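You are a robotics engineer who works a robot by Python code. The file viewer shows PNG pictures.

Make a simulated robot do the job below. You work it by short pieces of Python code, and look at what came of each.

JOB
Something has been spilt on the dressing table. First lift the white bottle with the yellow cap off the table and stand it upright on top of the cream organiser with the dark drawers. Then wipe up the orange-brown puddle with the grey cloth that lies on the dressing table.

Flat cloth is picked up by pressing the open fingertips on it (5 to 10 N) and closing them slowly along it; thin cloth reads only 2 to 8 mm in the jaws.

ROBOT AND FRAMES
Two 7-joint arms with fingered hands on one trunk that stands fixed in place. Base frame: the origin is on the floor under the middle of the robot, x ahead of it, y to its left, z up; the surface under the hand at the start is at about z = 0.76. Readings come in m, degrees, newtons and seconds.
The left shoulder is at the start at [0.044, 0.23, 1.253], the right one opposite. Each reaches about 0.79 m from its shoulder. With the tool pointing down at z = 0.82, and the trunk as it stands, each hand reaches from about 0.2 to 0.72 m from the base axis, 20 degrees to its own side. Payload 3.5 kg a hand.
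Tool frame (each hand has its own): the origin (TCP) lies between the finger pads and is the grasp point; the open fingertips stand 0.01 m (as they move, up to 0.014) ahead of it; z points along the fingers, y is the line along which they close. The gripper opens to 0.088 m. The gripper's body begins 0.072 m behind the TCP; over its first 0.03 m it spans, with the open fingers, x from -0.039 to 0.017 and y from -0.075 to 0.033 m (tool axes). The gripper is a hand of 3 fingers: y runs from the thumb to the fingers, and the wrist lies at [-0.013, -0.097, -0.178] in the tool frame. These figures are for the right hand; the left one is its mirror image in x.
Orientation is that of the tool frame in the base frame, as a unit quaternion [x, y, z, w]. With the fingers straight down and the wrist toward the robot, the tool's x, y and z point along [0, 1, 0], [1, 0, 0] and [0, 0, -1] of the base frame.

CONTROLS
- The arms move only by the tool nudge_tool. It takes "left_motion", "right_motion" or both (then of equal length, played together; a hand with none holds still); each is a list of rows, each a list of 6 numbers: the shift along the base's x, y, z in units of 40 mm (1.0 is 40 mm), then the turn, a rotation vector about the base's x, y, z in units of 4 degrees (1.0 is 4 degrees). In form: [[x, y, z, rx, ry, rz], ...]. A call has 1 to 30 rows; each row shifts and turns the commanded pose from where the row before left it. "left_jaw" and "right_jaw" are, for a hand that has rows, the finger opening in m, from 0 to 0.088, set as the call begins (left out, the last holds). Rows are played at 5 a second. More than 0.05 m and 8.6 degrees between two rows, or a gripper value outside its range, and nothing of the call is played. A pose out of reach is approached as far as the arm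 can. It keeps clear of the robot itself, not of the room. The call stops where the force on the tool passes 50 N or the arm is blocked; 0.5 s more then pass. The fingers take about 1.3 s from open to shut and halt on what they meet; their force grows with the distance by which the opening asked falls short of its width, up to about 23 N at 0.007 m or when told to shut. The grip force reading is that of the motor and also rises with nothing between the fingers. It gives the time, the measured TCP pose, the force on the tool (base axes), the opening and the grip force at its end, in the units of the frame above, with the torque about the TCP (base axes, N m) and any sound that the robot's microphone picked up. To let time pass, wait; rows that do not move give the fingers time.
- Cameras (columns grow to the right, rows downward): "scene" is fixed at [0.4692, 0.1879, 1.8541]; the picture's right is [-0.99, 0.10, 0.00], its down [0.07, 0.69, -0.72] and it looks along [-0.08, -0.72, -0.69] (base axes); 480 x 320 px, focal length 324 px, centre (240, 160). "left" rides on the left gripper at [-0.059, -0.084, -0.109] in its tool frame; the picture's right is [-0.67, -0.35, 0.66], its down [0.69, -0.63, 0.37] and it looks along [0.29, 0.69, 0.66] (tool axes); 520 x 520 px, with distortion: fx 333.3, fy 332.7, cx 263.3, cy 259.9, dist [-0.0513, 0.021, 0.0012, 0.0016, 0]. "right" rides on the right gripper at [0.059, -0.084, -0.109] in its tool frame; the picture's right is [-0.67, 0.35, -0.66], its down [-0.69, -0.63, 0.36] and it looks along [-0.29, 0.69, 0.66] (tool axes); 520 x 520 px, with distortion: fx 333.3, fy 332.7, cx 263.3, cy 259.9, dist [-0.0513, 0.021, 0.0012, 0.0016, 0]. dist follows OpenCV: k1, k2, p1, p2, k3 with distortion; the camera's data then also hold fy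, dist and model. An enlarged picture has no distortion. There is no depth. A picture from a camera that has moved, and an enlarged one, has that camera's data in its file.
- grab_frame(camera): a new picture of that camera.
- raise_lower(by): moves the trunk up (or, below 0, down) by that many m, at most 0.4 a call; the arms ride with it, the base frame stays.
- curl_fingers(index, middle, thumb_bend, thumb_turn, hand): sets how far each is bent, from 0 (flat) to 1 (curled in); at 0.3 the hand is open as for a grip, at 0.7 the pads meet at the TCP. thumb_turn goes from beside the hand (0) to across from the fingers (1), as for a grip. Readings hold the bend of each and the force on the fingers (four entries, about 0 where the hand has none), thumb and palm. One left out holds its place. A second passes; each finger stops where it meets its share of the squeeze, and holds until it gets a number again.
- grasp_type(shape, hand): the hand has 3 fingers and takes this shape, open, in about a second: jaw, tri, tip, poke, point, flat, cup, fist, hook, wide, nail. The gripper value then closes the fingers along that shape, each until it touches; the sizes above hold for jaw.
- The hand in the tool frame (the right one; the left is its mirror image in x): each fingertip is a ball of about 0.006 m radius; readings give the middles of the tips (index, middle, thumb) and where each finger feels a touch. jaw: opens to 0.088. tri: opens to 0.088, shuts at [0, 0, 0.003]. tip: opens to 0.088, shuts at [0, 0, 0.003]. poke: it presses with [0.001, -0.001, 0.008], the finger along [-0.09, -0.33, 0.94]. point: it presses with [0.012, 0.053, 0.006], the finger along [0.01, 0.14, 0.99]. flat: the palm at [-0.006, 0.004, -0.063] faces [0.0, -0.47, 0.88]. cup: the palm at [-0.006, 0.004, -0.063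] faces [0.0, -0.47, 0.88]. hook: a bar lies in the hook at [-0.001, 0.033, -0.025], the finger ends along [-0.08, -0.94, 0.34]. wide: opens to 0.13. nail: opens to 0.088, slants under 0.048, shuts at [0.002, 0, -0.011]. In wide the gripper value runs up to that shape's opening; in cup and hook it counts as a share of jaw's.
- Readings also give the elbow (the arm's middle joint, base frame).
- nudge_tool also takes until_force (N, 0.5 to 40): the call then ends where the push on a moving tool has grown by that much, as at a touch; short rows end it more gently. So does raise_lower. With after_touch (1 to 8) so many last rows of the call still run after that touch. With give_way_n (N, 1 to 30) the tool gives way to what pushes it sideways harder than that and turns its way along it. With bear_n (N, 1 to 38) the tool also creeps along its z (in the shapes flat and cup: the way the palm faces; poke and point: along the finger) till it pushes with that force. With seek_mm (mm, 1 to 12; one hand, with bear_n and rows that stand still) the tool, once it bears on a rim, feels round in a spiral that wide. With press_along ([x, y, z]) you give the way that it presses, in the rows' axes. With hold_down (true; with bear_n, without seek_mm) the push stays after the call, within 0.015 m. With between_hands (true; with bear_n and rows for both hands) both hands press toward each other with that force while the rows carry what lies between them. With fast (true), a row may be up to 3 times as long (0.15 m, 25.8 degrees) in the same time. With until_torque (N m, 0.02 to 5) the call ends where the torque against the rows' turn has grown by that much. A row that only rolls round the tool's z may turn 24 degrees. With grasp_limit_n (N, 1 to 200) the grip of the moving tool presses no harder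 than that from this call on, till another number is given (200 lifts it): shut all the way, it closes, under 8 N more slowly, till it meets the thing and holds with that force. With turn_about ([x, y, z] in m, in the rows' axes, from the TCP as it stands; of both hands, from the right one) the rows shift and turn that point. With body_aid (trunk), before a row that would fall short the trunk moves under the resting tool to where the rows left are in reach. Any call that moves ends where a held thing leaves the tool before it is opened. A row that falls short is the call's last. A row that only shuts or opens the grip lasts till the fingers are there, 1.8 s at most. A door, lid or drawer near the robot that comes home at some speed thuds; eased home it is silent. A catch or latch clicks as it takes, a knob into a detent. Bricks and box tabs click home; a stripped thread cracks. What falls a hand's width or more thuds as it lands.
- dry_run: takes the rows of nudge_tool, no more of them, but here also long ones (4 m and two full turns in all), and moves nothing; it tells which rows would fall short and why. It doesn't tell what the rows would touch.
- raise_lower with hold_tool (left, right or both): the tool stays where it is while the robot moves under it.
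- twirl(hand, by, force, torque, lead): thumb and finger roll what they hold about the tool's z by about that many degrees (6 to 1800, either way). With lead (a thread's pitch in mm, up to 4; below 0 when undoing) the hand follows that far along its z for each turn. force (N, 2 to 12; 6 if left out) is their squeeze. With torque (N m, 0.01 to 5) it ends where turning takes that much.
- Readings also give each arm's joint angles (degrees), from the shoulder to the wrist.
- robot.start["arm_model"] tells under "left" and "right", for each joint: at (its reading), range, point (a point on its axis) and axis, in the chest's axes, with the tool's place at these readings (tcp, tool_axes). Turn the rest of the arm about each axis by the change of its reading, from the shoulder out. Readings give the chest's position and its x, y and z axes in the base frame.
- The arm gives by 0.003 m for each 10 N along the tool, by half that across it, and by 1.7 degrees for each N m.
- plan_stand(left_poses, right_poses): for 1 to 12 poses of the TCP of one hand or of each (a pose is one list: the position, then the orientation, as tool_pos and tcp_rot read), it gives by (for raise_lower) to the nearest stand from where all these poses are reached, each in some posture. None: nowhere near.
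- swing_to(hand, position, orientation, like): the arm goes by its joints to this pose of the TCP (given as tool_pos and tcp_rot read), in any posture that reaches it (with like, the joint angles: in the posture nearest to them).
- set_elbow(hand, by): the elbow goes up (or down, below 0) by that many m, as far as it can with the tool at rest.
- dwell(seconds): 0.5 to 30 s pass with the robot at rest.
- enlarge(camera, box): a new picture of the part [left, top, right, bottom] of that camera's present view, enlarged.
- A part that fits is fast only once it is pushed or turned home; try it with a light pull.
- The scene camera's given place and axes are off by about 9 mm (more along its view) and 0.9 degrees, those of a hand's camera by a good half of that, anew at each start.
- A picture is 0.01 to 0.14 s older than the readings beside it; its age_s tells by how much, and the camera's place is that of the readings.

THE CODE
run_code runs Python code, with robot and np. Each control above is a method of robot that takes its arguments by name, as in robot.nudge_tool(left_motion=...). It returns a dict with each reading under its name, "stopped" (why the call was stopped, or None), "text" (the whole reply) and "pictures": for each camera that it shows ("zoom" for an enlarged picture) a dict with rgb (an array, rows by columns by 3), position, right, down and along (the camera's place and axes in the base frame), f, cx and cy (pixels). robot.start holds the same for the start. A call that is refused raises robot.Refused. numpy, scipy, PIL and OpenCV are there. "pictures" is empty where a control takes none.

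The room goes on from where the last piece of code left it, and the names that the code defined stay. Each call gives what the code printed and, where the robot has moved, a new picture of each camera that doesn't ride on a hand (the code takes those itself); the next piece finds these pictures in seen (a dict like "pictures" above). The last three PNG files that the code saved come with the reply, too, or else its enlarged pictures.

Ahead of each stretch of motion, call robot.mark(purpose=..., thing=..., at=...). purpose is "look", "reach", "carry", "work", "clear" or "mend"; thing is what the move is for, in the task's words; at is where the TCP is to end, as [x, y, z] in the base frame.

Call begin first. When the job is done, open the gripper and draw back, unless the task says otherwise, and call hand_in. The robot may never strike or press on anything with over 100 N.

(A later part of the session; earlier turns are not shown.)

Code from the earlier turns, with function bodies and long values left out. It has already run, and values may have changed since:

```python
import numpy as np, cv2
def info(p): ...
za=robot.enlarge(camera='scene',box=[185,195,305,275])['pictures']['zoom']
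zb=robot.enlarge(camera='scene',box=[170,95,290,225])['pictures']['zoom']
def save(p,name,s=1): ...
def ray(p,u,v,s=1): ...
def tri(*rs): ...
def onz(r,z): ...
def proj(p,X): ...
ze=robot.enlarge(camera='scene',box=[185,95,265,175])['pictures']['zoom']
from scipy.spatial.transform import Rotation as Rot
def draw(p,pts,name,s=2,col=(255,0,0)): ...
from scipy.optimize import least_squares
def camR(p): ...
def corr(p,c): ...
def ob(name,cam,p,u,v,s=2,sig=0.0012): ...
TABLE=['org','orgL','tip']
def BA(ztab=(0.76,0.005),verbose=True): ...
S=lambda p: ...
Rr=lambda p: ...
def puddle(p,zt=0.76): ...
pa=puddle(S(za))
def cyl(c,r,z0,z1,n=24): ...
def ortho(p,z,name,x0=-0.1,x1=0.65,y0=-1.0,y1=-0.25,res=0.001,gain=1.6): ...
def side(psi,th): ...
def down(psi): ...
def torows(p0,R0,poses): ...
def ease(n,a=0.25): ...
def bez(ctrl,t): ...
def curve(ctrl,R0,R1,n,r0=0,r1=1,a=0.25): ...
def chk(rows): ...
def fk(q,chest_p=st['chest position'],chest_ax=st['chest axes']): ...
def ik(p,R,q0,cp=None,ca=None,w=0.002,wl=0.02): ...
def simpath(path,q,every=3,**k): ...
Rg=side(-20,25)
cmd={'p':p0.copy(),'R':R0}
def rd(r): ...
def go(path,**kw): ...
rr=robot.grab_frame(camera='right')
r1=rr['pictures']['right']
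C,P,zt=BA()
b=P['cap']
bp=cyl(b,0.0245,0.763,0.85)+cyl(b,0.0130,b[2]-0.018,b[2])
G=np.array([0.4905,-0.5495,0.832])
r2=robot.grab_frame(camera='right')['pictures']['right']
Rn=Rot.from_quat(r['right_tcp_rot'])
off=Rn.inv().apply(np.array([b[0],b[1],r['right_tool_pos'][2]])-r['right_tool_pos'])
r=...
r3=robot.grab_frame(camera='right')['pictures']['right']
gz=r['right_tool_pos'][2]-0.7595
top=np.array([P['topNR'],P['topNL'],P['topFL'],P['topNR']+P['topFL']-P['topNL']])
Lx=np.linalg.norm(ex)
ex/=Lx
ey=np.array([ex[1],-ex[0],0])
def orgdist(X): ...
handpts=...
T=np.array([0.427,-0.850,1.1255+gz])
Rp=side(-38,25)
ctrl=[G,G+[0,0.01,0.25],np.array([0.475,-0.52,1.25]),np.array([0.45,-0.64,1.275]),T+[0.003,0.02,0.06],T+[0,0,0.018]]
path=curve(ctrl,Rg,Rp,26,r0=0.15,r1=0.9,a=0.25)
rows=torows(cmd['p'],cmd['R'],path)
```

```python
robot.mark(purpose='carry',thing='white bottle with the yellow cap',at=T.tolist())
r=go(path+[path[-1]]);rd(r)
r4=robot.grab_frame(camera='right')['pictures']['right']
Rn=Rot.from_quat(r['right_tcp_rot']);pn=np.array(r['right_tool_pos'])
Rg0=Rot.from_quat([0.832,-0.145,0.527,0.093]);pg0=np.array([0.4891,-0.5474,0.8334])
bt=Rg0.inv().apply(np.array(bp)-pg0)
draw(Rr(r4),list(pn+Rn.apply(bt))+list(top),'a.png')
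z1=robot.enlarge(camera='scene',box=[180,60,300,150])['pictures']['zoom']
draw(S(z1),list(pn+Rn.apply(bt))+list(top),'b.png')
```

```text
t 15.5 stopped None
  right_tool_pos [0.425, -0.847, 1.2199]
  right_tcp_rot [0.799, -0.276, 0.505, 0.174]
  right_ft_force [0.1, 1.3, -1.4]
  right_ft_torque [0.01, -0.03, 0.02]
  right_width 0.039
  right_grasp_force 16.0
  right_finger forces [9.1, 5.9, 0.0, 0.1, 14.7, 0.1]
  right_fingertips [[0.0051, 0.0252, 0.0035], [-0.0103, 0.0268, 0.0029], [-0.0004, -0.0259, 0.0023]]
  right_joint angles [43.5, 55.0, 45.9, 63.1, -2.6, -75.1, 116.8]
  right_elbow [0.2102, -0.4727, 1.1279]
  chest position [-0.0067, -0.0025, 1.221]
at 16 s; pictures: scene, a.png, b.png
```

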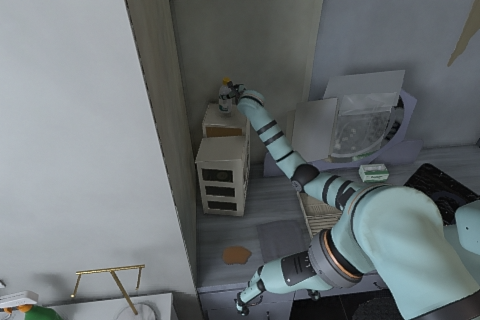

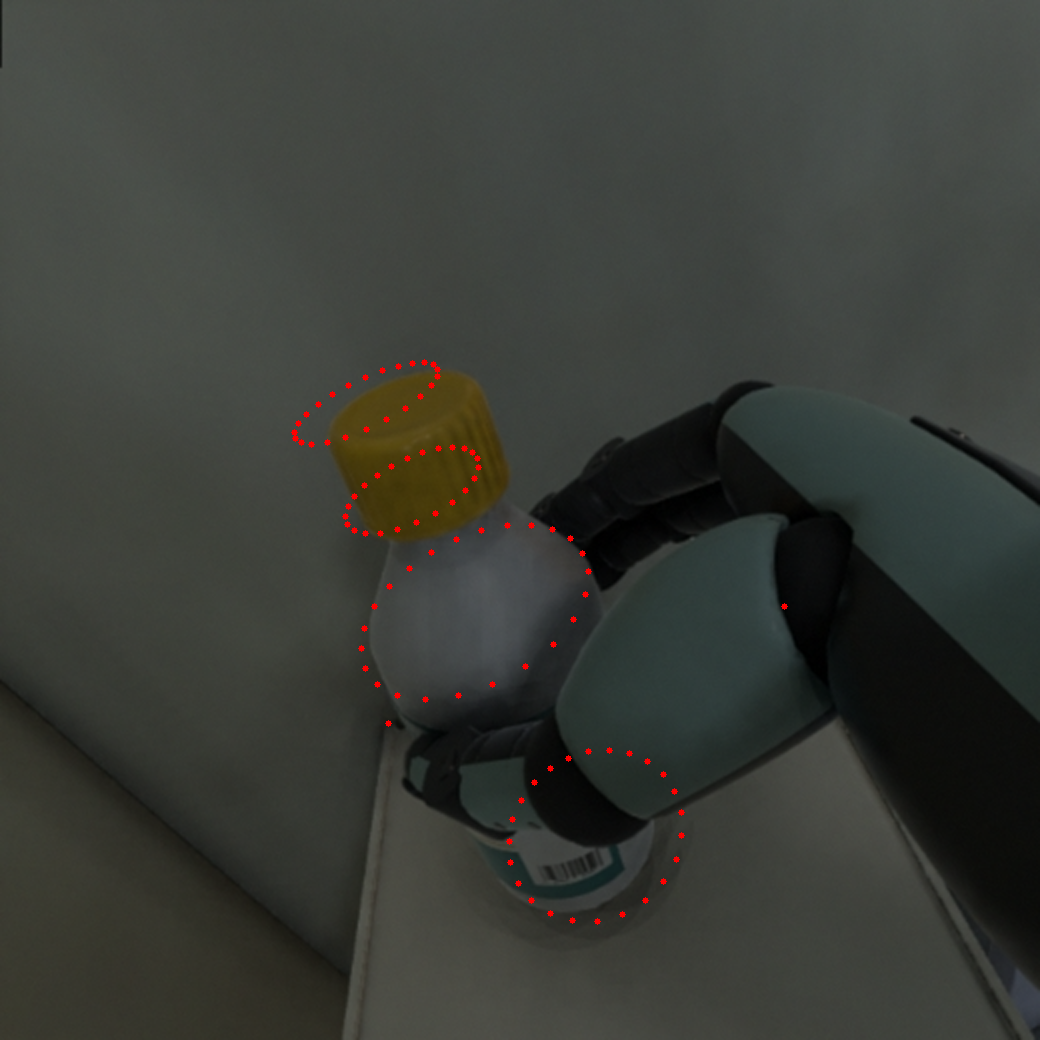

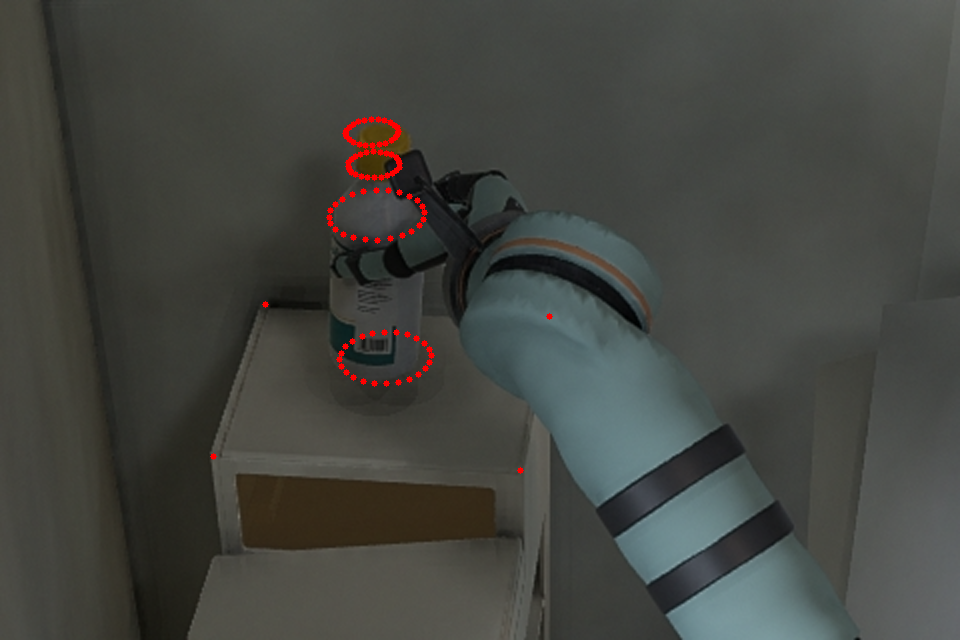

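```python
z2=robot.enlarge(camera='scene',box=[200,72,254,126])['pictures']['zoom']
z3=robot.enlarge(camera='right',box=[110,170,410,470])['pictures']['zoom']
def bright(p,g=2.2):
    q=dict(p);q['rgb']=np.clip(np.asarray(p['rgb']).astype(float)*g,0,255);return q
save(bright(z2),'a.png',2);save(bright(z3),'b.png',2)
print(info(z3))
```

```text
{'position': [0.4194, -0.7365, 1.3193], 'right': [-0.9072, 0.2668, -0.3251], 'down': [0.4172, 0.4721, -0.7766], 'along': [-0.0537, -0.8402, -0.5397], 'f': 564.5, 'cx': 266.7, 'cy': 154.9, 'age_s': 0.098}
at 16 s; pictures: a.png, b.png
```

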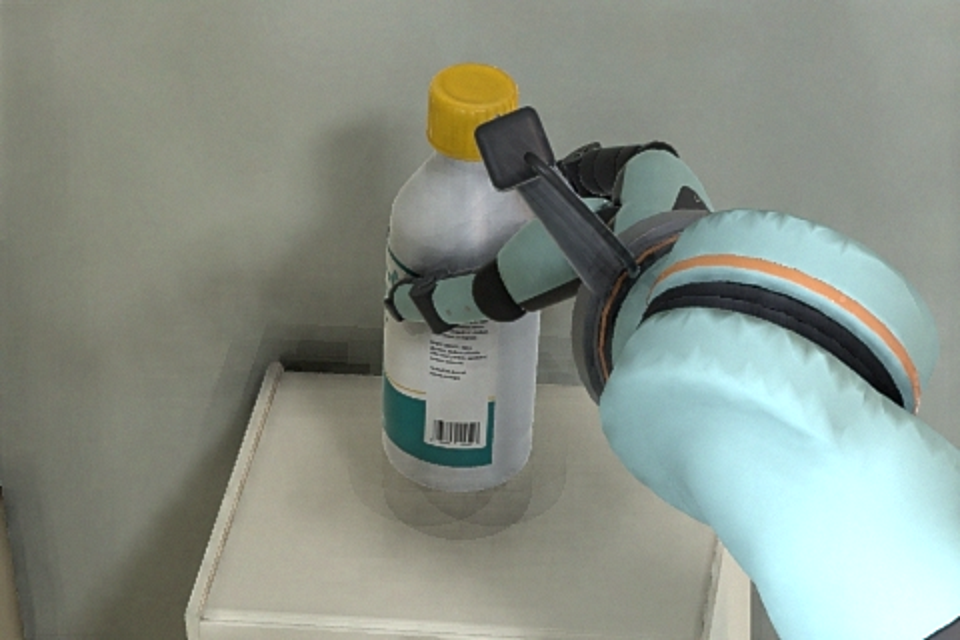

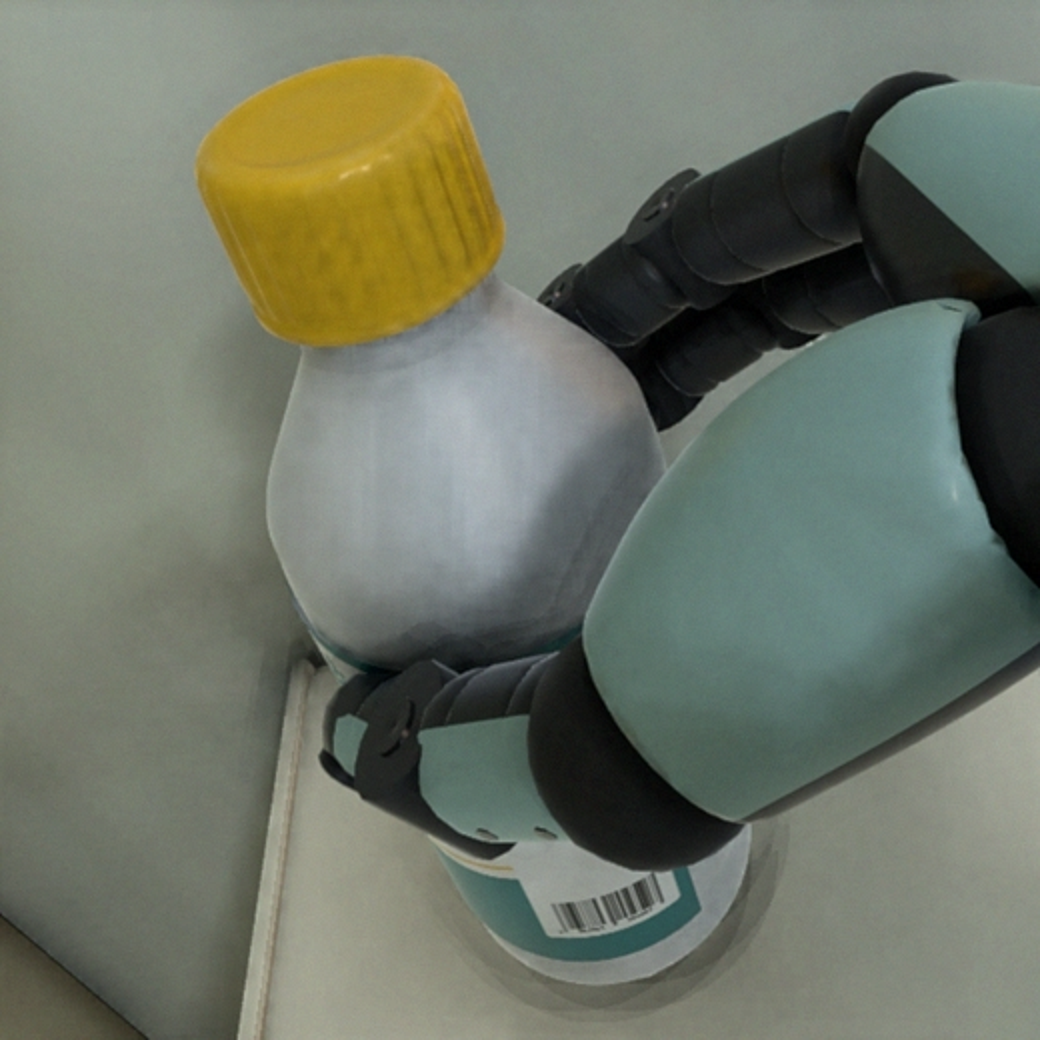

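```python
def oncyl(r_,c,rad):
    o,d=r_;oo=o[:2]-np.array(c[:2]);dd=d[:2]
    A=dd@dd;Bq=2*oo@dd;Cq=oo@oo-rad**2
    return o+d*(-Bq-np.sqrt(Bq*Bq-4*A*Cq))/(2*A)
b0=np.array([0.4899,-0.5492,0.7595])
L=[np.array([0,0,0.137])]+[oncyl(ray(Rr(r3),*u,2),b0,0.0245)-b0 for u in [(553,889),(628,867),(640,868)]]
print(L)
u3=[(325,118),(548,938),(682,897),(701,908)];u2=[(473,85),(424,443),(486,447),(492,464)]
for a,c in zip(u2,u3):print(tri(ray(S(z2),*a,2),ray(Rr(z3),*c,2)))
def f(x):
    R=Rot.from_rotvec(x[3:6]);e=[]
    for l,a,c in zip(L,u2,u3):
        X=x[:3]+R.apply(l)
        for p,u,off in ((S(z2),a,x[6:9]),(Rr(z3),c,0)):
            o,d=ray(p,*u,2);e+=list(np.cross(X+off-o,d)/0.0006)
    return np.r_[e,x[6:9]/0.003]
s=least_squares(f,np.r_[T[0],T[1],1.14,0,0,-0.3,0,0,0]);ax=Rot.from_rotvec(s.x[3:6]).apply([0,0,1])
print(s.x,s.cost,ax,np.degrees(np.arccos(ax[2])))
base=s.x[:3]
```

```text
[array([0.   , 0.   , 0.137]), array([0.0052, 0.0239, 0.0177]), array([-0.0132,  0.0206,  0.0163]), array([-0.0153,  0.0191,  0.0121])]
(array([ 0.4199, -0.8513,  1.2785]), [0.0004304074482519235, 0.0004304074482519809])
(array([ 0.4421, -0.8298,  1.1673]), [0.00012312350330839149, 0.0001231235033082472])
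(array([ 0.4229, -0.8273,  1.1657]), [5.105429068352346e-05, 5.105429068357562e-05])
(array([ 0.4213, -0.8291,  1.1579]), [0.0001456727210793197, 0.00014567272107938052])
[ 0.4308 -0.8554  1.1465 -0.0959 -0.0953 -0.3243 -0.0004 -0.0011  0.0019] 8.484426006855562 [-0.078   0.1092  0.991 ] 7.712103478042116
at 16 s; pictures: none, as the robot has not moved
```

```python
from scipy.spatial import ConvexHull
def capcont(p,s=4,box=None):
    im=cv2.resize(np.asarray(p['rgb']).astype(np.float32),None,fx=s,fy=s,interpolation=cv2.INTER_CUBIC)
    im=cv2.GaussianBlur(im,(0,0),s*0.5)
    yv=(im[...,0]+im[...,1])/2-im[...,2]
    m=(yv>0.5*np.percentile(yv[yv>25],60)).astype(np.uint8)
    m[int(m.shape[0]*0.6):]=0
    c=max(cv2.findContours(m,cv2.RETR_EXTERNAL,cv2.CHAIN_APPROX_NONE)[0],key=cv2.contourArea)[:,0]
    return (c[::max(1,len(c)//80)]+0.5)/s-0.5
def normpts(p,c):
    R=camR(p);o=[]
    for u,v in c:
        d=R.T@ray(p,u,v)[1];o.append(d[:2]/d[2])
    return np.array(o)
def silres(p,n,base,R,prof):
    a=np.linspace(0,2*np.pi,72,endpoint=False)
    X=np.concatenate([np.c_[r_*np.cos(a),r_*np.sin(a),np.full_like(a,z_)] for r_,z_ in prof])
    c=(base+R.apply(X)-p['position'])@camR(p);h=ConvexHull(c[:,:2]/c[:,2:])
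    return (n@h.equations[:,:2].T+h.equations[:,2]).max(1)
n3=normpts(Rr(r2),capcont(r2));n4=normpts(Rr(r4),capcont(r4))
mk=lambda x:[(x[0]-0.0015,x[1]),(x[0],x[1]-0.0015),(x[3],x[2]+0.001),(x[3]-0.0008,x[2])]
s1=least_squares(lambda x:np.r_[silres(Rr(r2),n3,b0+[x[4],x[5],0],Rot.identity(),mk(x))/0.001,x[4:6]/0.0005],[0.013,0.137,0.119,0.0135,0,0],x_scale=0.001);print(s1.x,s1.cost)
prof=mk(s1.x)
def f2(x):
    R=Rot.from_rotvec(x[3:6]);e=list(silres(Rr(r4),n4,x[:3]+R.apply([s1.x[4],s1.x[5],0]),R,prof)/0.002)
    for l,a,c in list(zip(L,u2,u3))[1:]:
        X=x[:3]+R.apply(l)
        for p,u,off in ((S(z2),a,x[6:9]),(Rr(z3),c,0)):
            o,d=ray(p,*u,2);e+=list(np.cross(X+off-o,d)/0.0006)
    # axis passes between the fingertips
    v=pn-x[:3];e.append((v-(v@R.apply([0,0,1]))*R.apply([0,0,1]))@Rn.apply([0,1,0])/0.0015)
    return np.r_[e,x[6:9]/0.003]
s2=least_squares(f2,s.x,x_scale=0.01);ax2=Rot.from_rotvec(s2.x[3:6]).apply([0,0,1]);print(s2.x,s2.cost,ax2,np.degrees(np.arccos(ax2[2])))
Rb=Rot.from_rotvec(s2.x[3:6])
mp=s2.x[:3]+Rb.apply(np.array(cyl([0,0],0.0245,0.004,0.09)+cyl([0,0],0.013,0.119,0.137)))
draw(Rr(bright(z3)),mp,'a.png');draw(S(bright(z2)),mp,'b.png')
```

```text
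[0.0134 0.1373 0.1191 0.0138 0.0003 0.    ] 31.149508870085857
[ 0.4312 -0.8556  1.1441 -0.0541 -0.0913 -0.3204 -0.0008 -0.0013  0.0027] 19.04687698318937 [-0.081   0.0676  0.9944] 6.055709339342613
at 16 s; pictures: a.png, b.png
```

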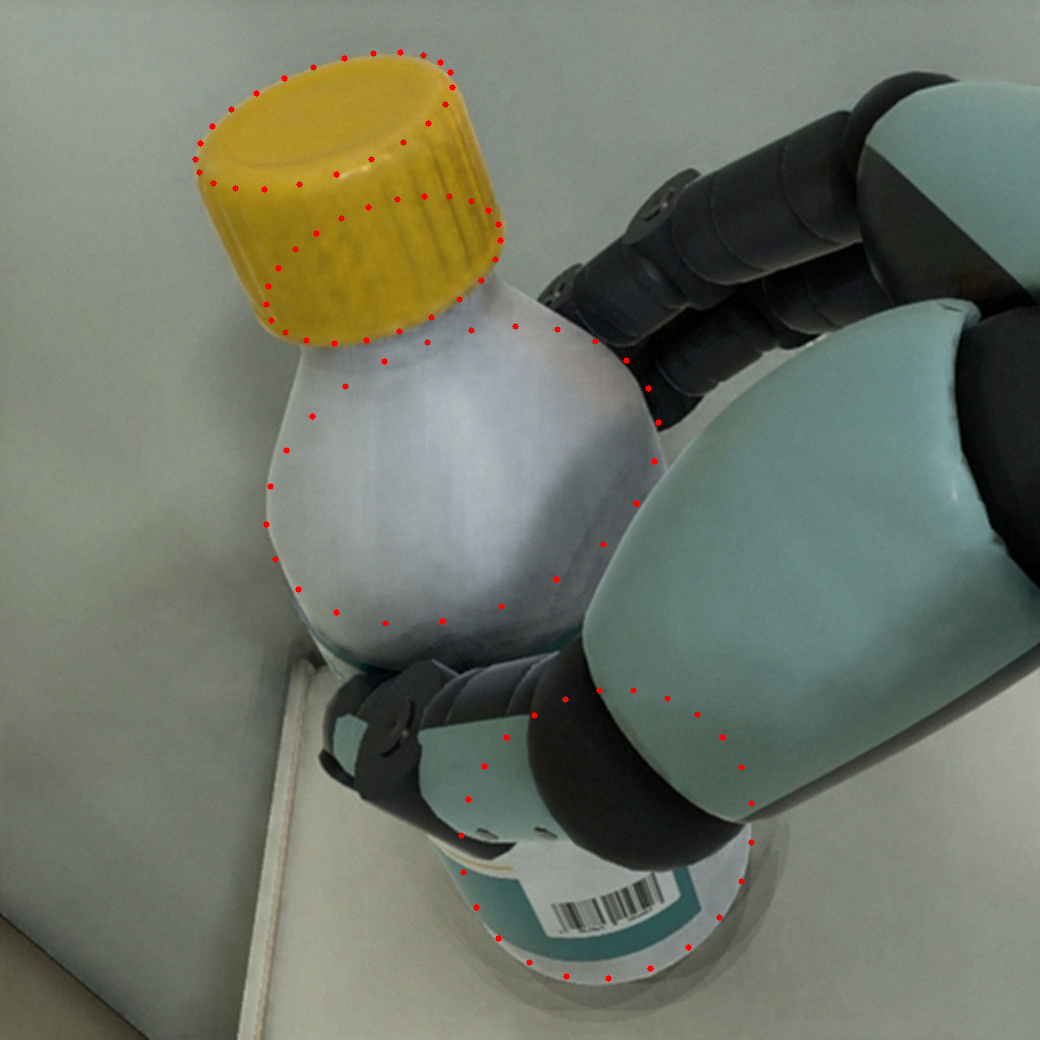

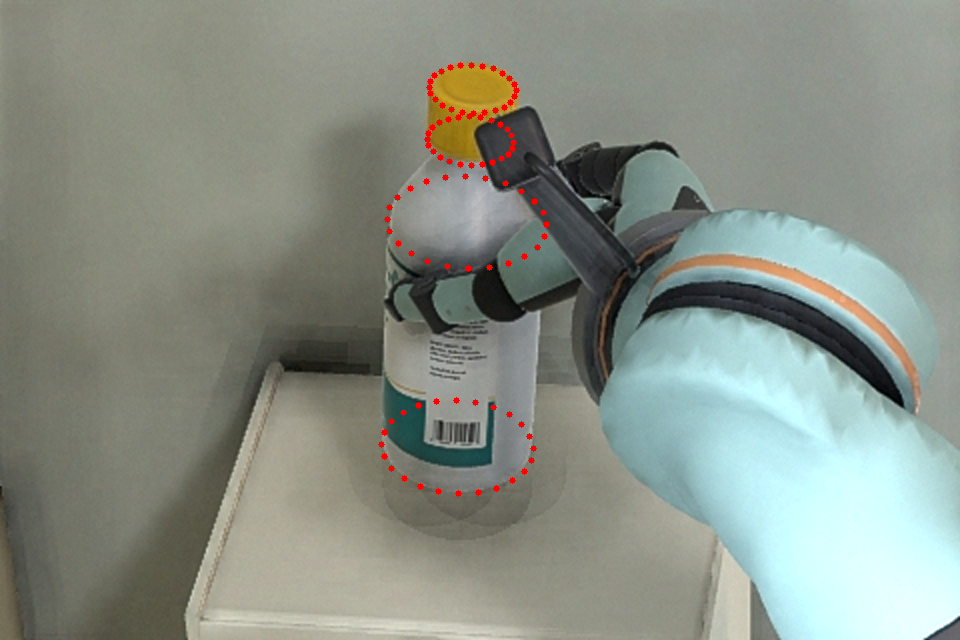

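```python
k=np.cross(ax2,[0,0,1]);Rc=Rot.from_rotvec(k/np.linalg.norm(k)*np.arccos(ax2[2]))
Rp2=Rc*cmd['R'];pa_=cmd['p']+[0,-0.001,-0.010]
path=curve([cmd['p'],pa_],cmd['R'],Rp2,3,a=0.3)+[(pa_+[0,0,-0.003*i],Rp2) for i in range(1,8)]
robot.mark(purpose='carry',thing='white bottle with the yellow cap',at=[0.427,-0.851,1.199])
r=go(path,until_force=3.0);rd(r);print(r['text'][-400:])
z3b=robot.enlarge(camera='right',box=[110,170,410,470])['pictures']['zoom']
z2b=robot.enlarge(camera='scene',box=[200,72,254,126])['pictures']['zoom']
pn=np.array(r['right_tool_pos'])
mp=cyl(pn,0.0245,1.129,1.215)+cyl(pn,0.013,1.244,1.262)
draw(Rr(bright(z3b)),mp,'a.png');draw(S(bright(z2b)),mp,'b.png')
```

```text
t 17.8 stopped stopped in row 9 (right hand): the force on the tool changed by as much as was asked; the commanded pose now lies on the row's line, as far along as the tool got
  right_tool_pos [0.4258, -0.8483, 1.1988]
  right_tcp_rot [0.826, -0.282, 0.463, 0.157]
  right_ft_force [0.3, 0.5, 0.4]
  right_ft_torque [-0.05, 0.03, -0.01]
  right_width 0.0385
  right_grasp_force 15.6
  right_finger forces [9.4, 6.0, 0.0, 0.0, 15.0, 0.0]
  right_fingertips [[0.0051, 0.0252, 0.0035], [-0.0095, 0.0271, 0.0036], [0.0018, -0.0261, 0.0028]]
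  right_joint angles [44.2, 55.9, 45.0, 59.7, -0.6, -78.6, 115.2]
  right_elbow [0.2091, -0.4777, 1.1343]
  chest position [-0.0064, -0.0024, 1.2222]
ight joints allow a turn about the tool's z of: [40.0, -130.0]
trunk travel left (down, up): [-0.297, 0.157]
chest position: [-0.0064, -0.0024, 1.2222]
chest axes: [[0.9976, 0.0002, -0.0696], [0.0, 1.0, 0.0023], [0.0696, -0.0023, 0.9976]]
stopped in row 9 (right hand): the force on the tool changed by as much as was asked; the commanded pose now lies on the row's line, as far along as the tool got
at 18 s; pictures: scene, a.png, b.png
```

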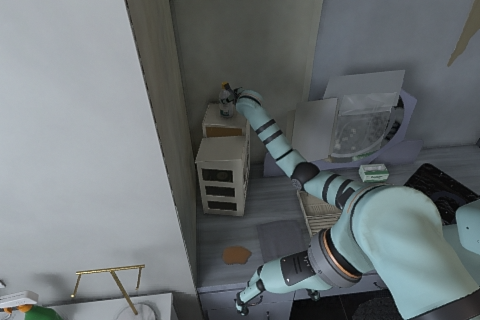

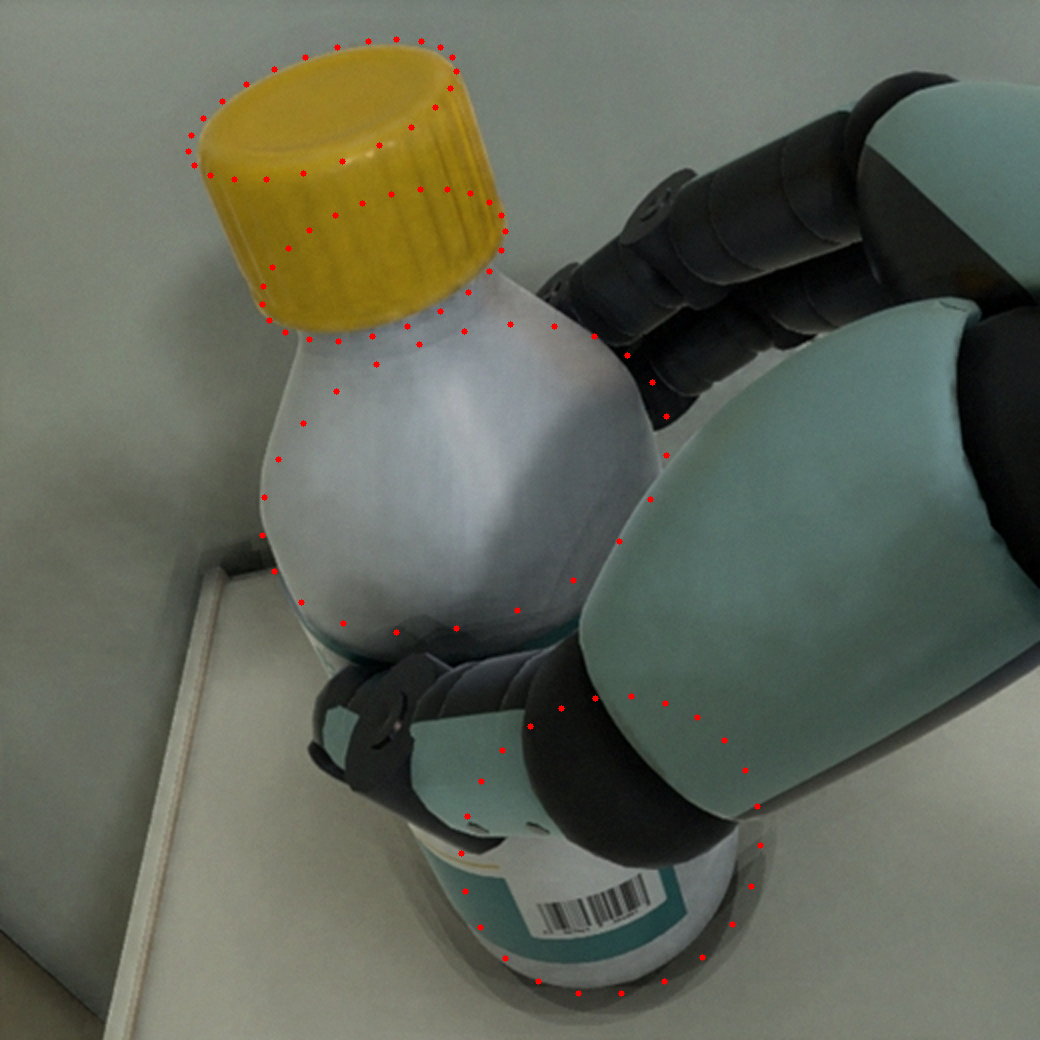

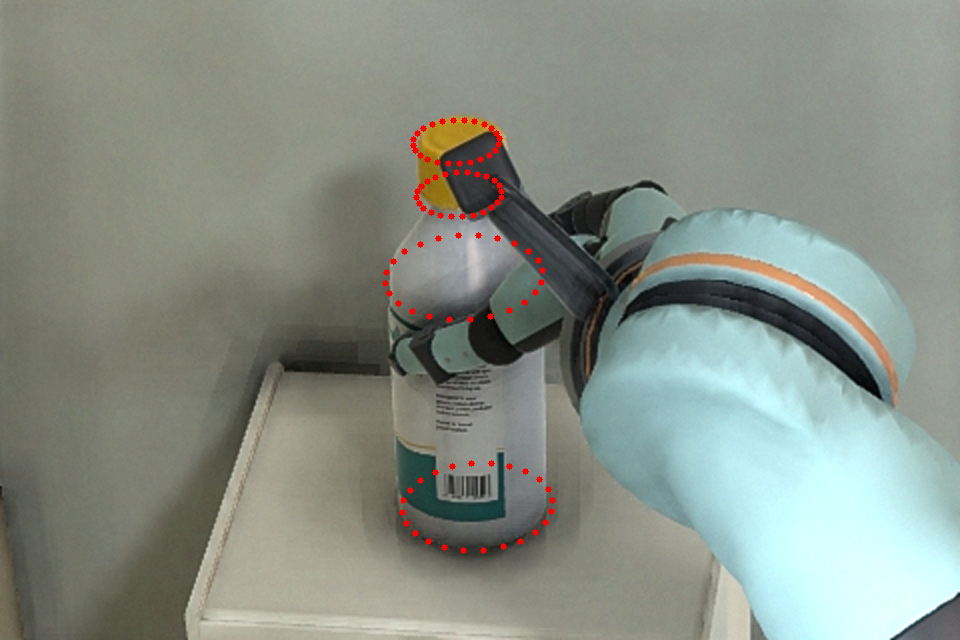

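```python
robot.mark(purpose='clear',thing='white bottle with the yellow cap',at=[0.365,-0.80,1.228])
r=go([(cmd['p'],cmd['R'])],right_jaw=0.088);rd(r)
z2c=robot.enlarge(camera='scene',box=[200,72,254,126])['pictures']['zoom']
draw(S(bright(z2c)),mp,'b.png')
zc2=robot.enlarge(camera='scene',box=[200,200,350,300])['pictures']['zoom']
_=ortho(S(zc2),0.762,'o.png',x0=0.05,x1=0.6,y0=-0.7,y1=-0.3,res=0.0006,gain=1.8)
bot=np.array([0.427,-0.851])
Cc=np.array([0.258,-0.503,0.80]);Rd=down(0)
ps=cmd['p'].copy();Rs=cmd['R']
ctrl=[ps,ps+[-0.09,0.07,0.045],np.array([0.275,-0.73,1.25]),np.array([0.255,-0.60,1.12]),np.array([0.258,-0.51,0.97]),Cc]
path=curve(ctrl,Rs,Rd,28,r0=0.14,r1=0.92,a=0.22)
fp=np.array([[0.005,0.049,0.002],[-0.009,0.05,0.003],[0,-0.05,0.001]])
for p,R in path[:8]+path[8::2]:
    print(np.round(p,3),'org',round(min(orgdist(p+x) for x in R.apply(handpts)),3),'tips-bottle',round(min(np.linalg.norm((p+x)[:2]-bot) for x in R.apply(fp))-0.031,3))
rows=torows(cmd['p'],cmd['R'],path);print(chk(rows))
wipe=[(np.array([0.258,-0.503,0.77]),Rd),(np.array([0.5,-0.43,0.77]),Rd),(np.array([0.5,-0.5,0.77]),Rd)]
q=simpath(path+wipe,r['right_joint angles'],2)
print(robot.dry_run(right_motion=rows)['text'])
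```

```text
t 23.0 stopped None
  right_tool_pos [0.4254, -0.848, 1.1992]
  right_tcp_rot [0.825, -0.282, 0.463, 0.156]
  right_ft_force [-0.6, 0.1, -0.2]
  right_ft_torque [0.01, -0.01, 0.0]
  right_width 0.0821
  right_grasp_force 0.1
  right_finger forces [0.0, 0.0, 0.1, 0.2, 0.0, 0.0]
  right_fingertips [[0.0054, 0.0457, 0.0044], [-0.0088, 0.0503, 0.0033], [0.0003, -0.0503, 0.0011]]
  right_joint angles [44.2, 55.9, 45.0, 59.7, -0.6, -78.6, 115.2]
  right_elbow [0.2075, -0.4774, 1.1346]
  chest position [-0.0068, -0.002, 1.2222]
[ 0.421 -0.845  1.201] org 0.049 tips-bottle 0.017
[ 0.413 -0.838  1.205] org 0.053 tips-bottle 0.019
[ 0.401 -0.829  1.21 ] org 0.058 tips-bottle 0.025
[ 0.386 -0.817  1.216] org 0.063 tips-bottle 0.036
[ 0.368 -0.801  1.22 ] org 0.07 tips-bottle 0.055
[ 0.349 -0.781  1.222] org 0.08 tips-bottle 0.075
[ 0.331 -0.76   1.219] org 0.088 tips-bottle 0.093
[ 0.315 -0.738  1.21 ] org 0.097 tips-bottle 0.111
[ 0.303 -0.716  1.198] org 0.099 tips-bottle 0.127
[ 0.285 -0.675  1.165] org 0.091 tips-bottle 0.158
[ 0.274 -0.637  1.125] org 0.093 tips-bottle 0.188
[ 0.266 -0.604  1.08 ] org 0.077 tips-bottle 0.215
[ 0.262 -0.574  1.033] org 0.082 tips-bottle 0.241
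[ 0.259 -0.549  0.983] org 0.099 tips-bottle 0.268
[ 0.258 -0.528  0.931] org 0.106 tips-bottle 0.293
[ 0.258 -0.513  0.877] org 0.121 tips-bottle 0.315
[ 0.258 -0.506  0.833] org 0.13 tips-bottle 0.326
[ 0.258 -0.503  0.806] org 0.132 tips-bottle 0.328
(28, np.float64(0.028), np.float64(7.33))
0 [ 0.421 -0.845  1.201] [ 44.  55.  45.  61.  -0. -79. 115.] elb [ 0.21 -0.48  1.13] wr [ 0.35 -0.67  1.28] 0.0
2 [ 0.401 -0.829  1.21 ] [ 42.  53.  49.  70.   2. -86. 113.] elb [ 0.21 -0.47  1.11] wr [ 0.34 -0.66  1.29] 0.0
4 [ 0.368 -0.801  1.22 ] [ 40.  48.  54.  84.   5. -95. 110.] elb [ 0.2  -0.46  1.09] wr [ 0.3  -0.63  1.3 ] 0.0
6 [ 0.331 -0.76   1.219] [  34.   43.   60.  101.   18. -104.   97.] elb [ 0.19 -0.45  1.06] wr [ 0.24 -0.6   1.3 ] 0.0
8 [ 0.303 -0.716  1.198] [  28.   38.   67.  114.   34. -112.   85.] elb [ 0.16 -0.44  1.03] wr [ 0.19 -0.57  1.28] 0.0
10 [ 0.285 -0.675  1.165] [  21.   33.   71.  123.   50. -117.   76.] elb [ 0.13 -0.42  1.  ] wr [ 0.16 -0.55  1.26] 0.0
12 [ 0.274 -0.637  1.125] [  14.   28.   74.  128.   63. -118.   67.] elb [ 0.1  -0.4   0.97] wr [ 0.13 -0.53  1.22] 0.0
14 [ 0.266 -0.604  1.08 ] [   8.   22.   74.  131.   72. -117.   56.] elb [ 0.06 -0.38  0.95] wr [ 0.12 -0.53  1.19] 0.0
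16 [ 0.262 -0.574  1.033] [   3.   17.   72.  131.   78. -115.   42.] elb [ 0.03 -0.36  0.94] wr [ 0.11 -0.52  1.16] 0.0
18 [ 0.259 -0.549  0.983] [  -0.   13.   69.  129.   81. -114.   28.] elb [ 0.02 -0.33  0.93] wr [ 0.12 -0.52  1.13] 0.0
20 [ 0.258 -0.528  0.931] [  -2.    9.   65.  125.   82. -114.   13.] elb [ 0.01 -0.32  0.93] wr [ 0.13 -0.52  1.09] 0.0
22 [ 0.258 -0.513  0.877] [  -3.    8.   60.  119.   79. -114.   -1.] elb [ 0.   -0.31  0.92] wr [ 0.15 -0.52  1.05] 0.0
24 [ 0.258 -0.506  0.833] [  -3.    5.   57.  113.   74. -109.  -13.] elb [ 0.01 -0.29  0.92] wr [ 0.16 -0.52  1.01] 0.0
26 [ 0.258 -0.503  0.806] [  -3.    3.   57.  110.   71. -104.  -19.] elb [ 0.01 -0.28  0.92] wr [ 0.16 -0.52  0.98] 0.0
28 [ 0.258 -0.503  0.77 ] [ -3.   2.  57. 104.  67. -97. -27.] elb [ 0.01 -0.27  0.92] wr [ 0.16 -0.52  0.95] 0.0
30 [ 0.5  -0.5   0.77] [ 28.  16.  46.  63.  41. -75. -25.] elb [ 0.18 -0.33  0.97] wr [ 0.4  -0.51  0.95] 0.0
every row is in reach
right fingertips at the last pose, as now bent (base frame): [[0.303, -0.498, 0.796], [0.308, -0.512, 0.797], [0.208, -0.503, 0.799]]
at 26 s; pictures: scene, b.png, o.png
```

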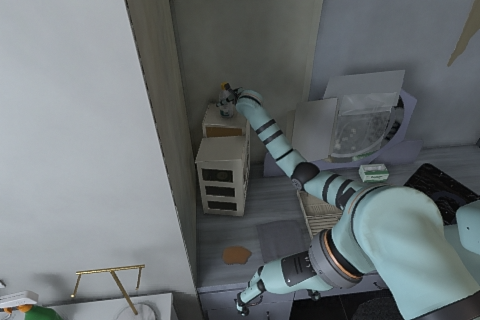

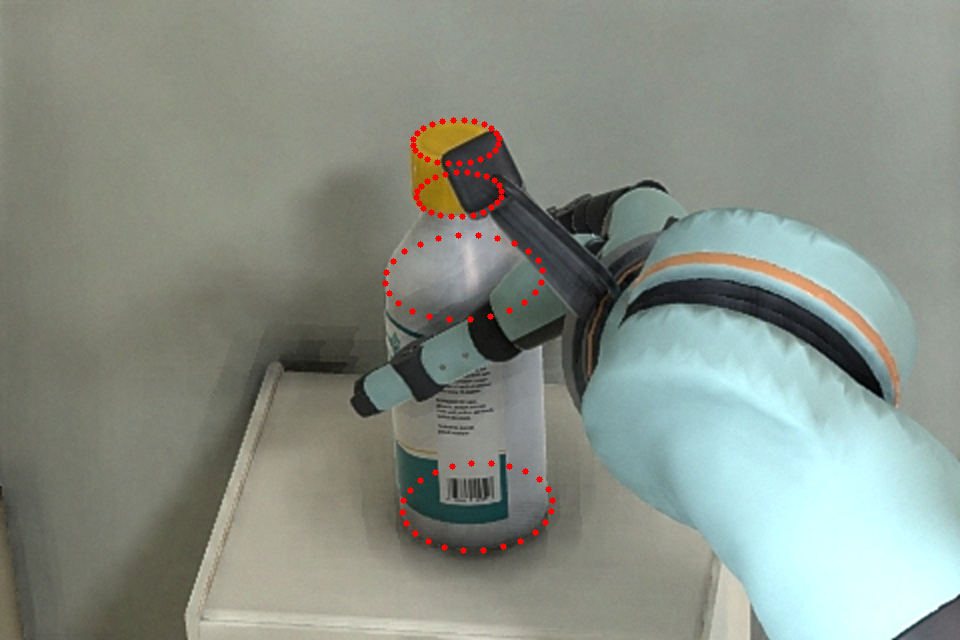

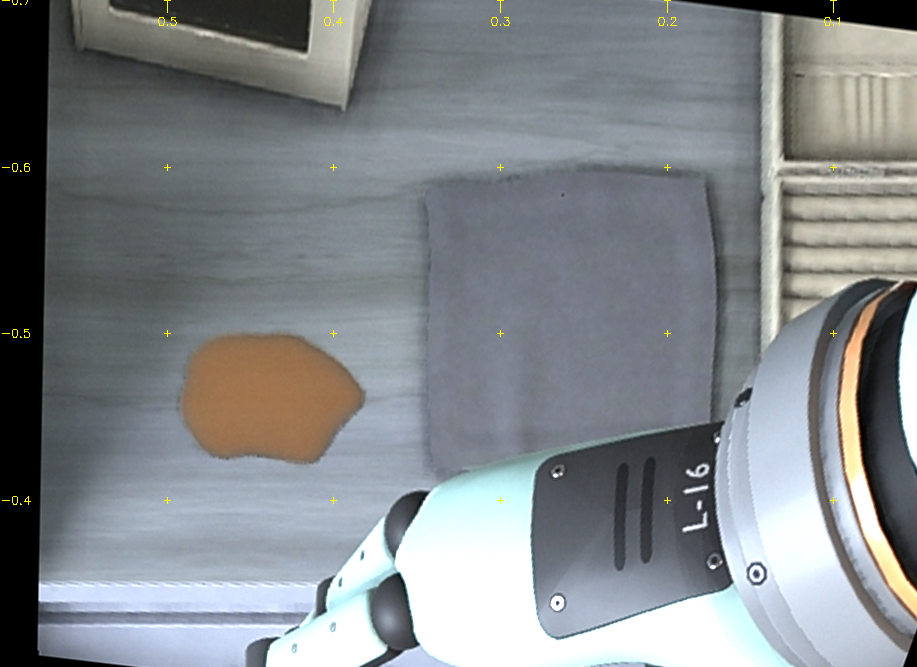

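```python
Cc=np.array([0.258,-0.505,0.79]);ctrl[-1]=Cc
path=curve(ctrl,Rs,Rd,28,r0=0.14,r1=0.92,a=0.22);print(chk(torows(cmd['p'],cmd['R'],path)))
robot.mark(purpose='reach',thing='grey cloth',at=[0.258,-0.505,0.771])
r=go(path,right_jaw=0.088,grasp_limit_n=200);rd(r)
r5=robot.grab_frame(camera='right')['pictures']['right']
draw(Rr(bright(r5,1.5)),list(pa[::3])+[P['clothA'],P['clothB']],'a.png')
z2d=robot.enlarge(camera='scene',box=[200,72,254,126])['pictures']['zoom']
draw(S(bright(z2d)),mp,'b.png')
```

```text
(28, np.float64(0.0284), np.float64(7.33))
t 33.0 stopped None
  right_tool_pos [0.2581, -0.5062, 0.7897]
  right_tcp_rot [0.709, 0.705, 0.006, -0.001]
  right_ft_force [0.1, 0.1, 0.6]
  right_ft_torque [-0.02, -0.01, -0.01]
  right_width 0.0821
  right_grasp_force 0.1
  right_finger forces [0.0, 0.0, 0.0, 0.0, 0.1, 0.0]
  right_fingertips [[0.0054, 0.0457, 0.0044], [-0.0088, 0.0503, 0.0033], [0.0003, -0.0503, 0.0011]]
  right_joint angles [-12.3, 10.1, 46.6, 106.3, 71.5, -89.7, -17.9]
  right_elbow [-0.0381, -0.3137, 0.9372]
  chest position [-0.0078, -0.001, 1.2223]
at 33 s; pictures: scene, a.png, b.png
```

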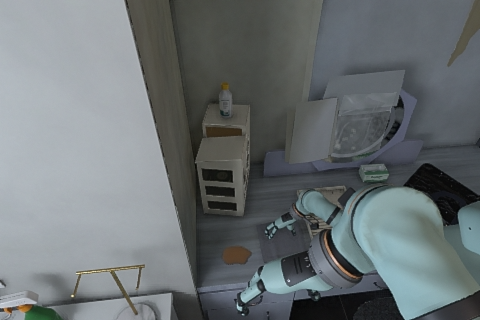

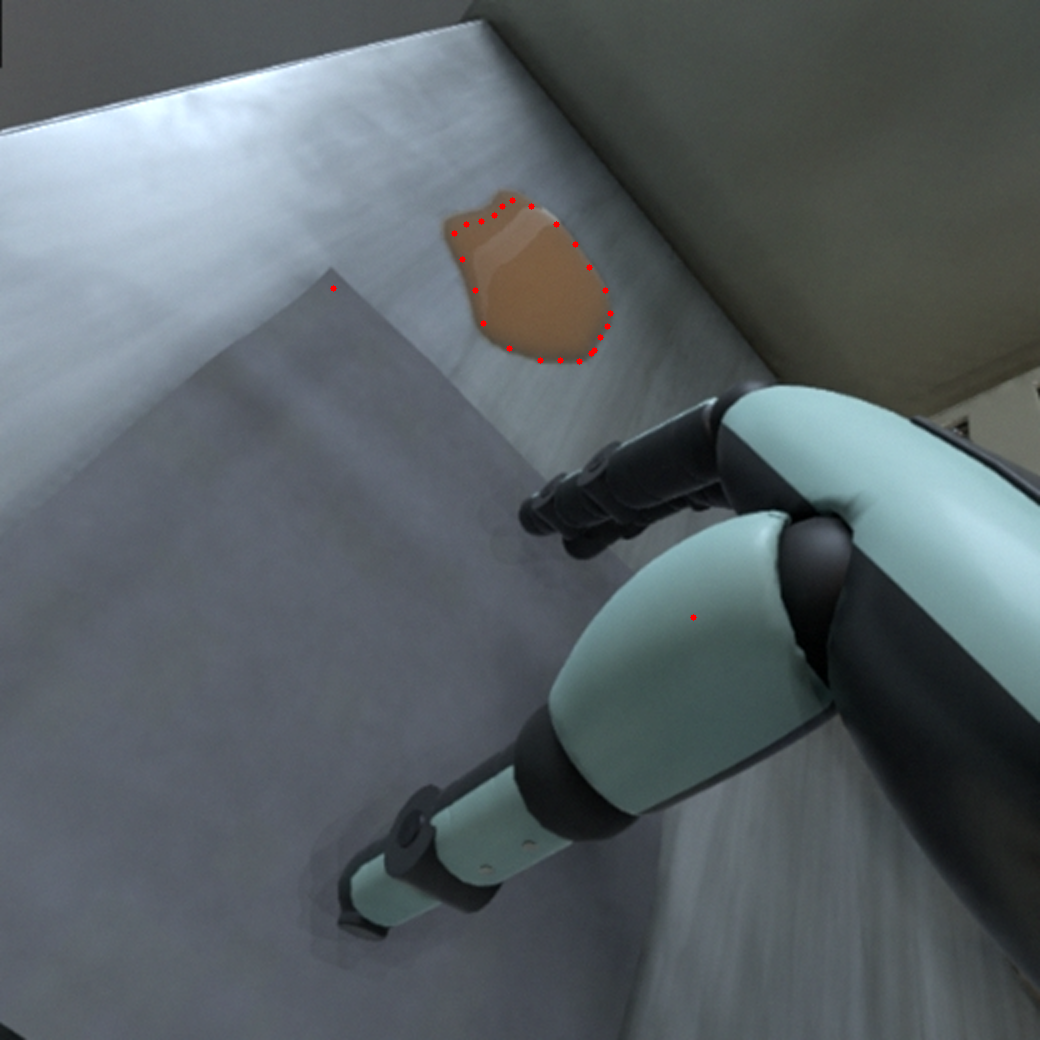

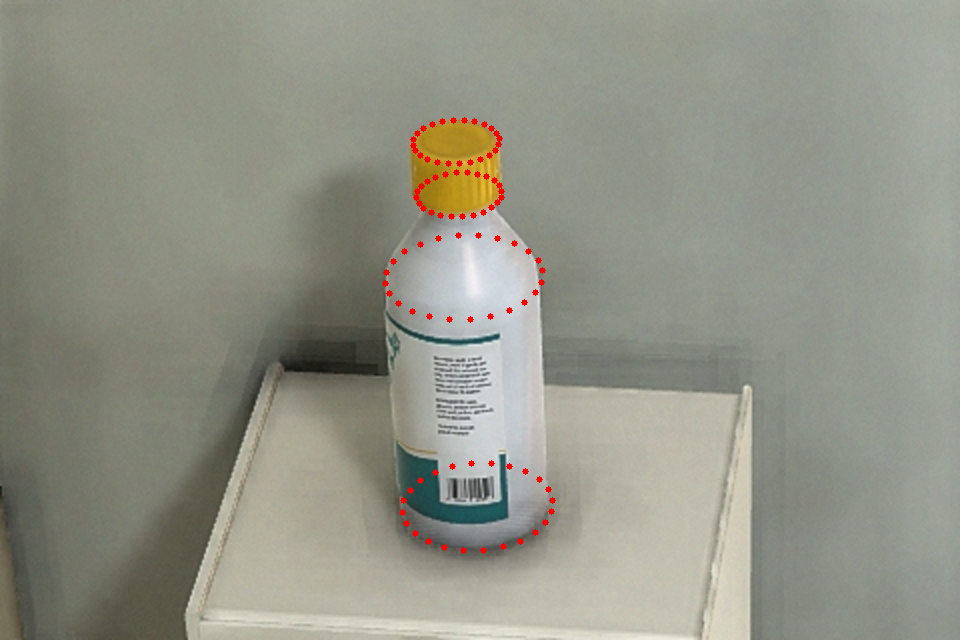

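```python
p=cmd['p'].copy()
r=go([(p+[0,0,-dz],Rd) for dz in (0.005,0.010,0.014,0.017,0.020,0.023,0.026,0.029)],until_force=5.0);rd(r)
if r['stopped']:
    robot.mark(purpose='reach',thing='grey cloth',at=r['right_tool_pos'])
    r=robot.nudge_tool(right_motion=[[0]*6]*10,right_jaw=0.0,bear_n=7.0);rd(r)
    cmd['p']=np.array(r['right_tool_pos']);cmd['R']=Rd
r6=robot.grab_frame(camera='right')['pictures']['right'];save(bright(r6,1.5),'a.png',2)
z=robot.enlarge(camera='scene',box=[210,205,330,285])['pictures']['zoom'];save(bright(z,1.6),'b.png',2)
```

```text
t 34.9 stopped stopped in row 7 (right hand): the force on the tool changed by as much as was asked; the commanded pose now lies on the row's line, as far along as the tool got
  right_tool_pos [0.2582, -0.5047, 0.7719]
  right_tcp_rot [0.709, 0.705, 0.005, 0.0]
  right_ft_force [0.4, -1.0, 1.5]
  right_ft_torque [0.0, -0.08, -0.03]
  right_width 0.0865
  right_grasp_force 0.1
  right_finger forces [0.0, 0.1, 0.0, 0.0, 0.0, 0.0]
  right_fingertips [[0.0043, 0.0508, 0.0012], [-0.0088, 0.0503, 0.0033], [0.0, -0.0514, 0.001]]
  right_joint angles [-15.9, 13.3, 41.0, 103.2, 70.8, -80.5, -19.4]
  right_elbow [-0.0595, -0.3248, 0.9426]
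  chest position [-0.0079, -0.0009, 1.2218]
t 38.1 stopped None
  right_tool_pos [0.2586, -0.5052, 0.772]
  right_tcp_rot [0.709, 0.705, 0.005, 0.0]
  right_ft_force [0.3, 0.0, 9.2]
  right_ft_torque [0.0, 0.06, -0.02]
  right_width 0.016
  right_grasp_force 0.2
  right_finger forces [0.0, 0.0, 0.0, 0.1, 0.1, 0.0]
  right_fingertips [[0.0049, 0.0097, 0.0042], [-0.0088, 0.0134, 0.0026], [0.0003, -0.0208, 0.0026]]
  right_joint angles [-15.9, 13.6, 40.9, 103.1, 70.8, -80.7, -19.1]
  right_elbow [-0.0544, -0.3253, 0.942]
  chest position [-0.009, -0.0003, 1.2215]
at 40 s; pictures: scene, a.png, b.png
```

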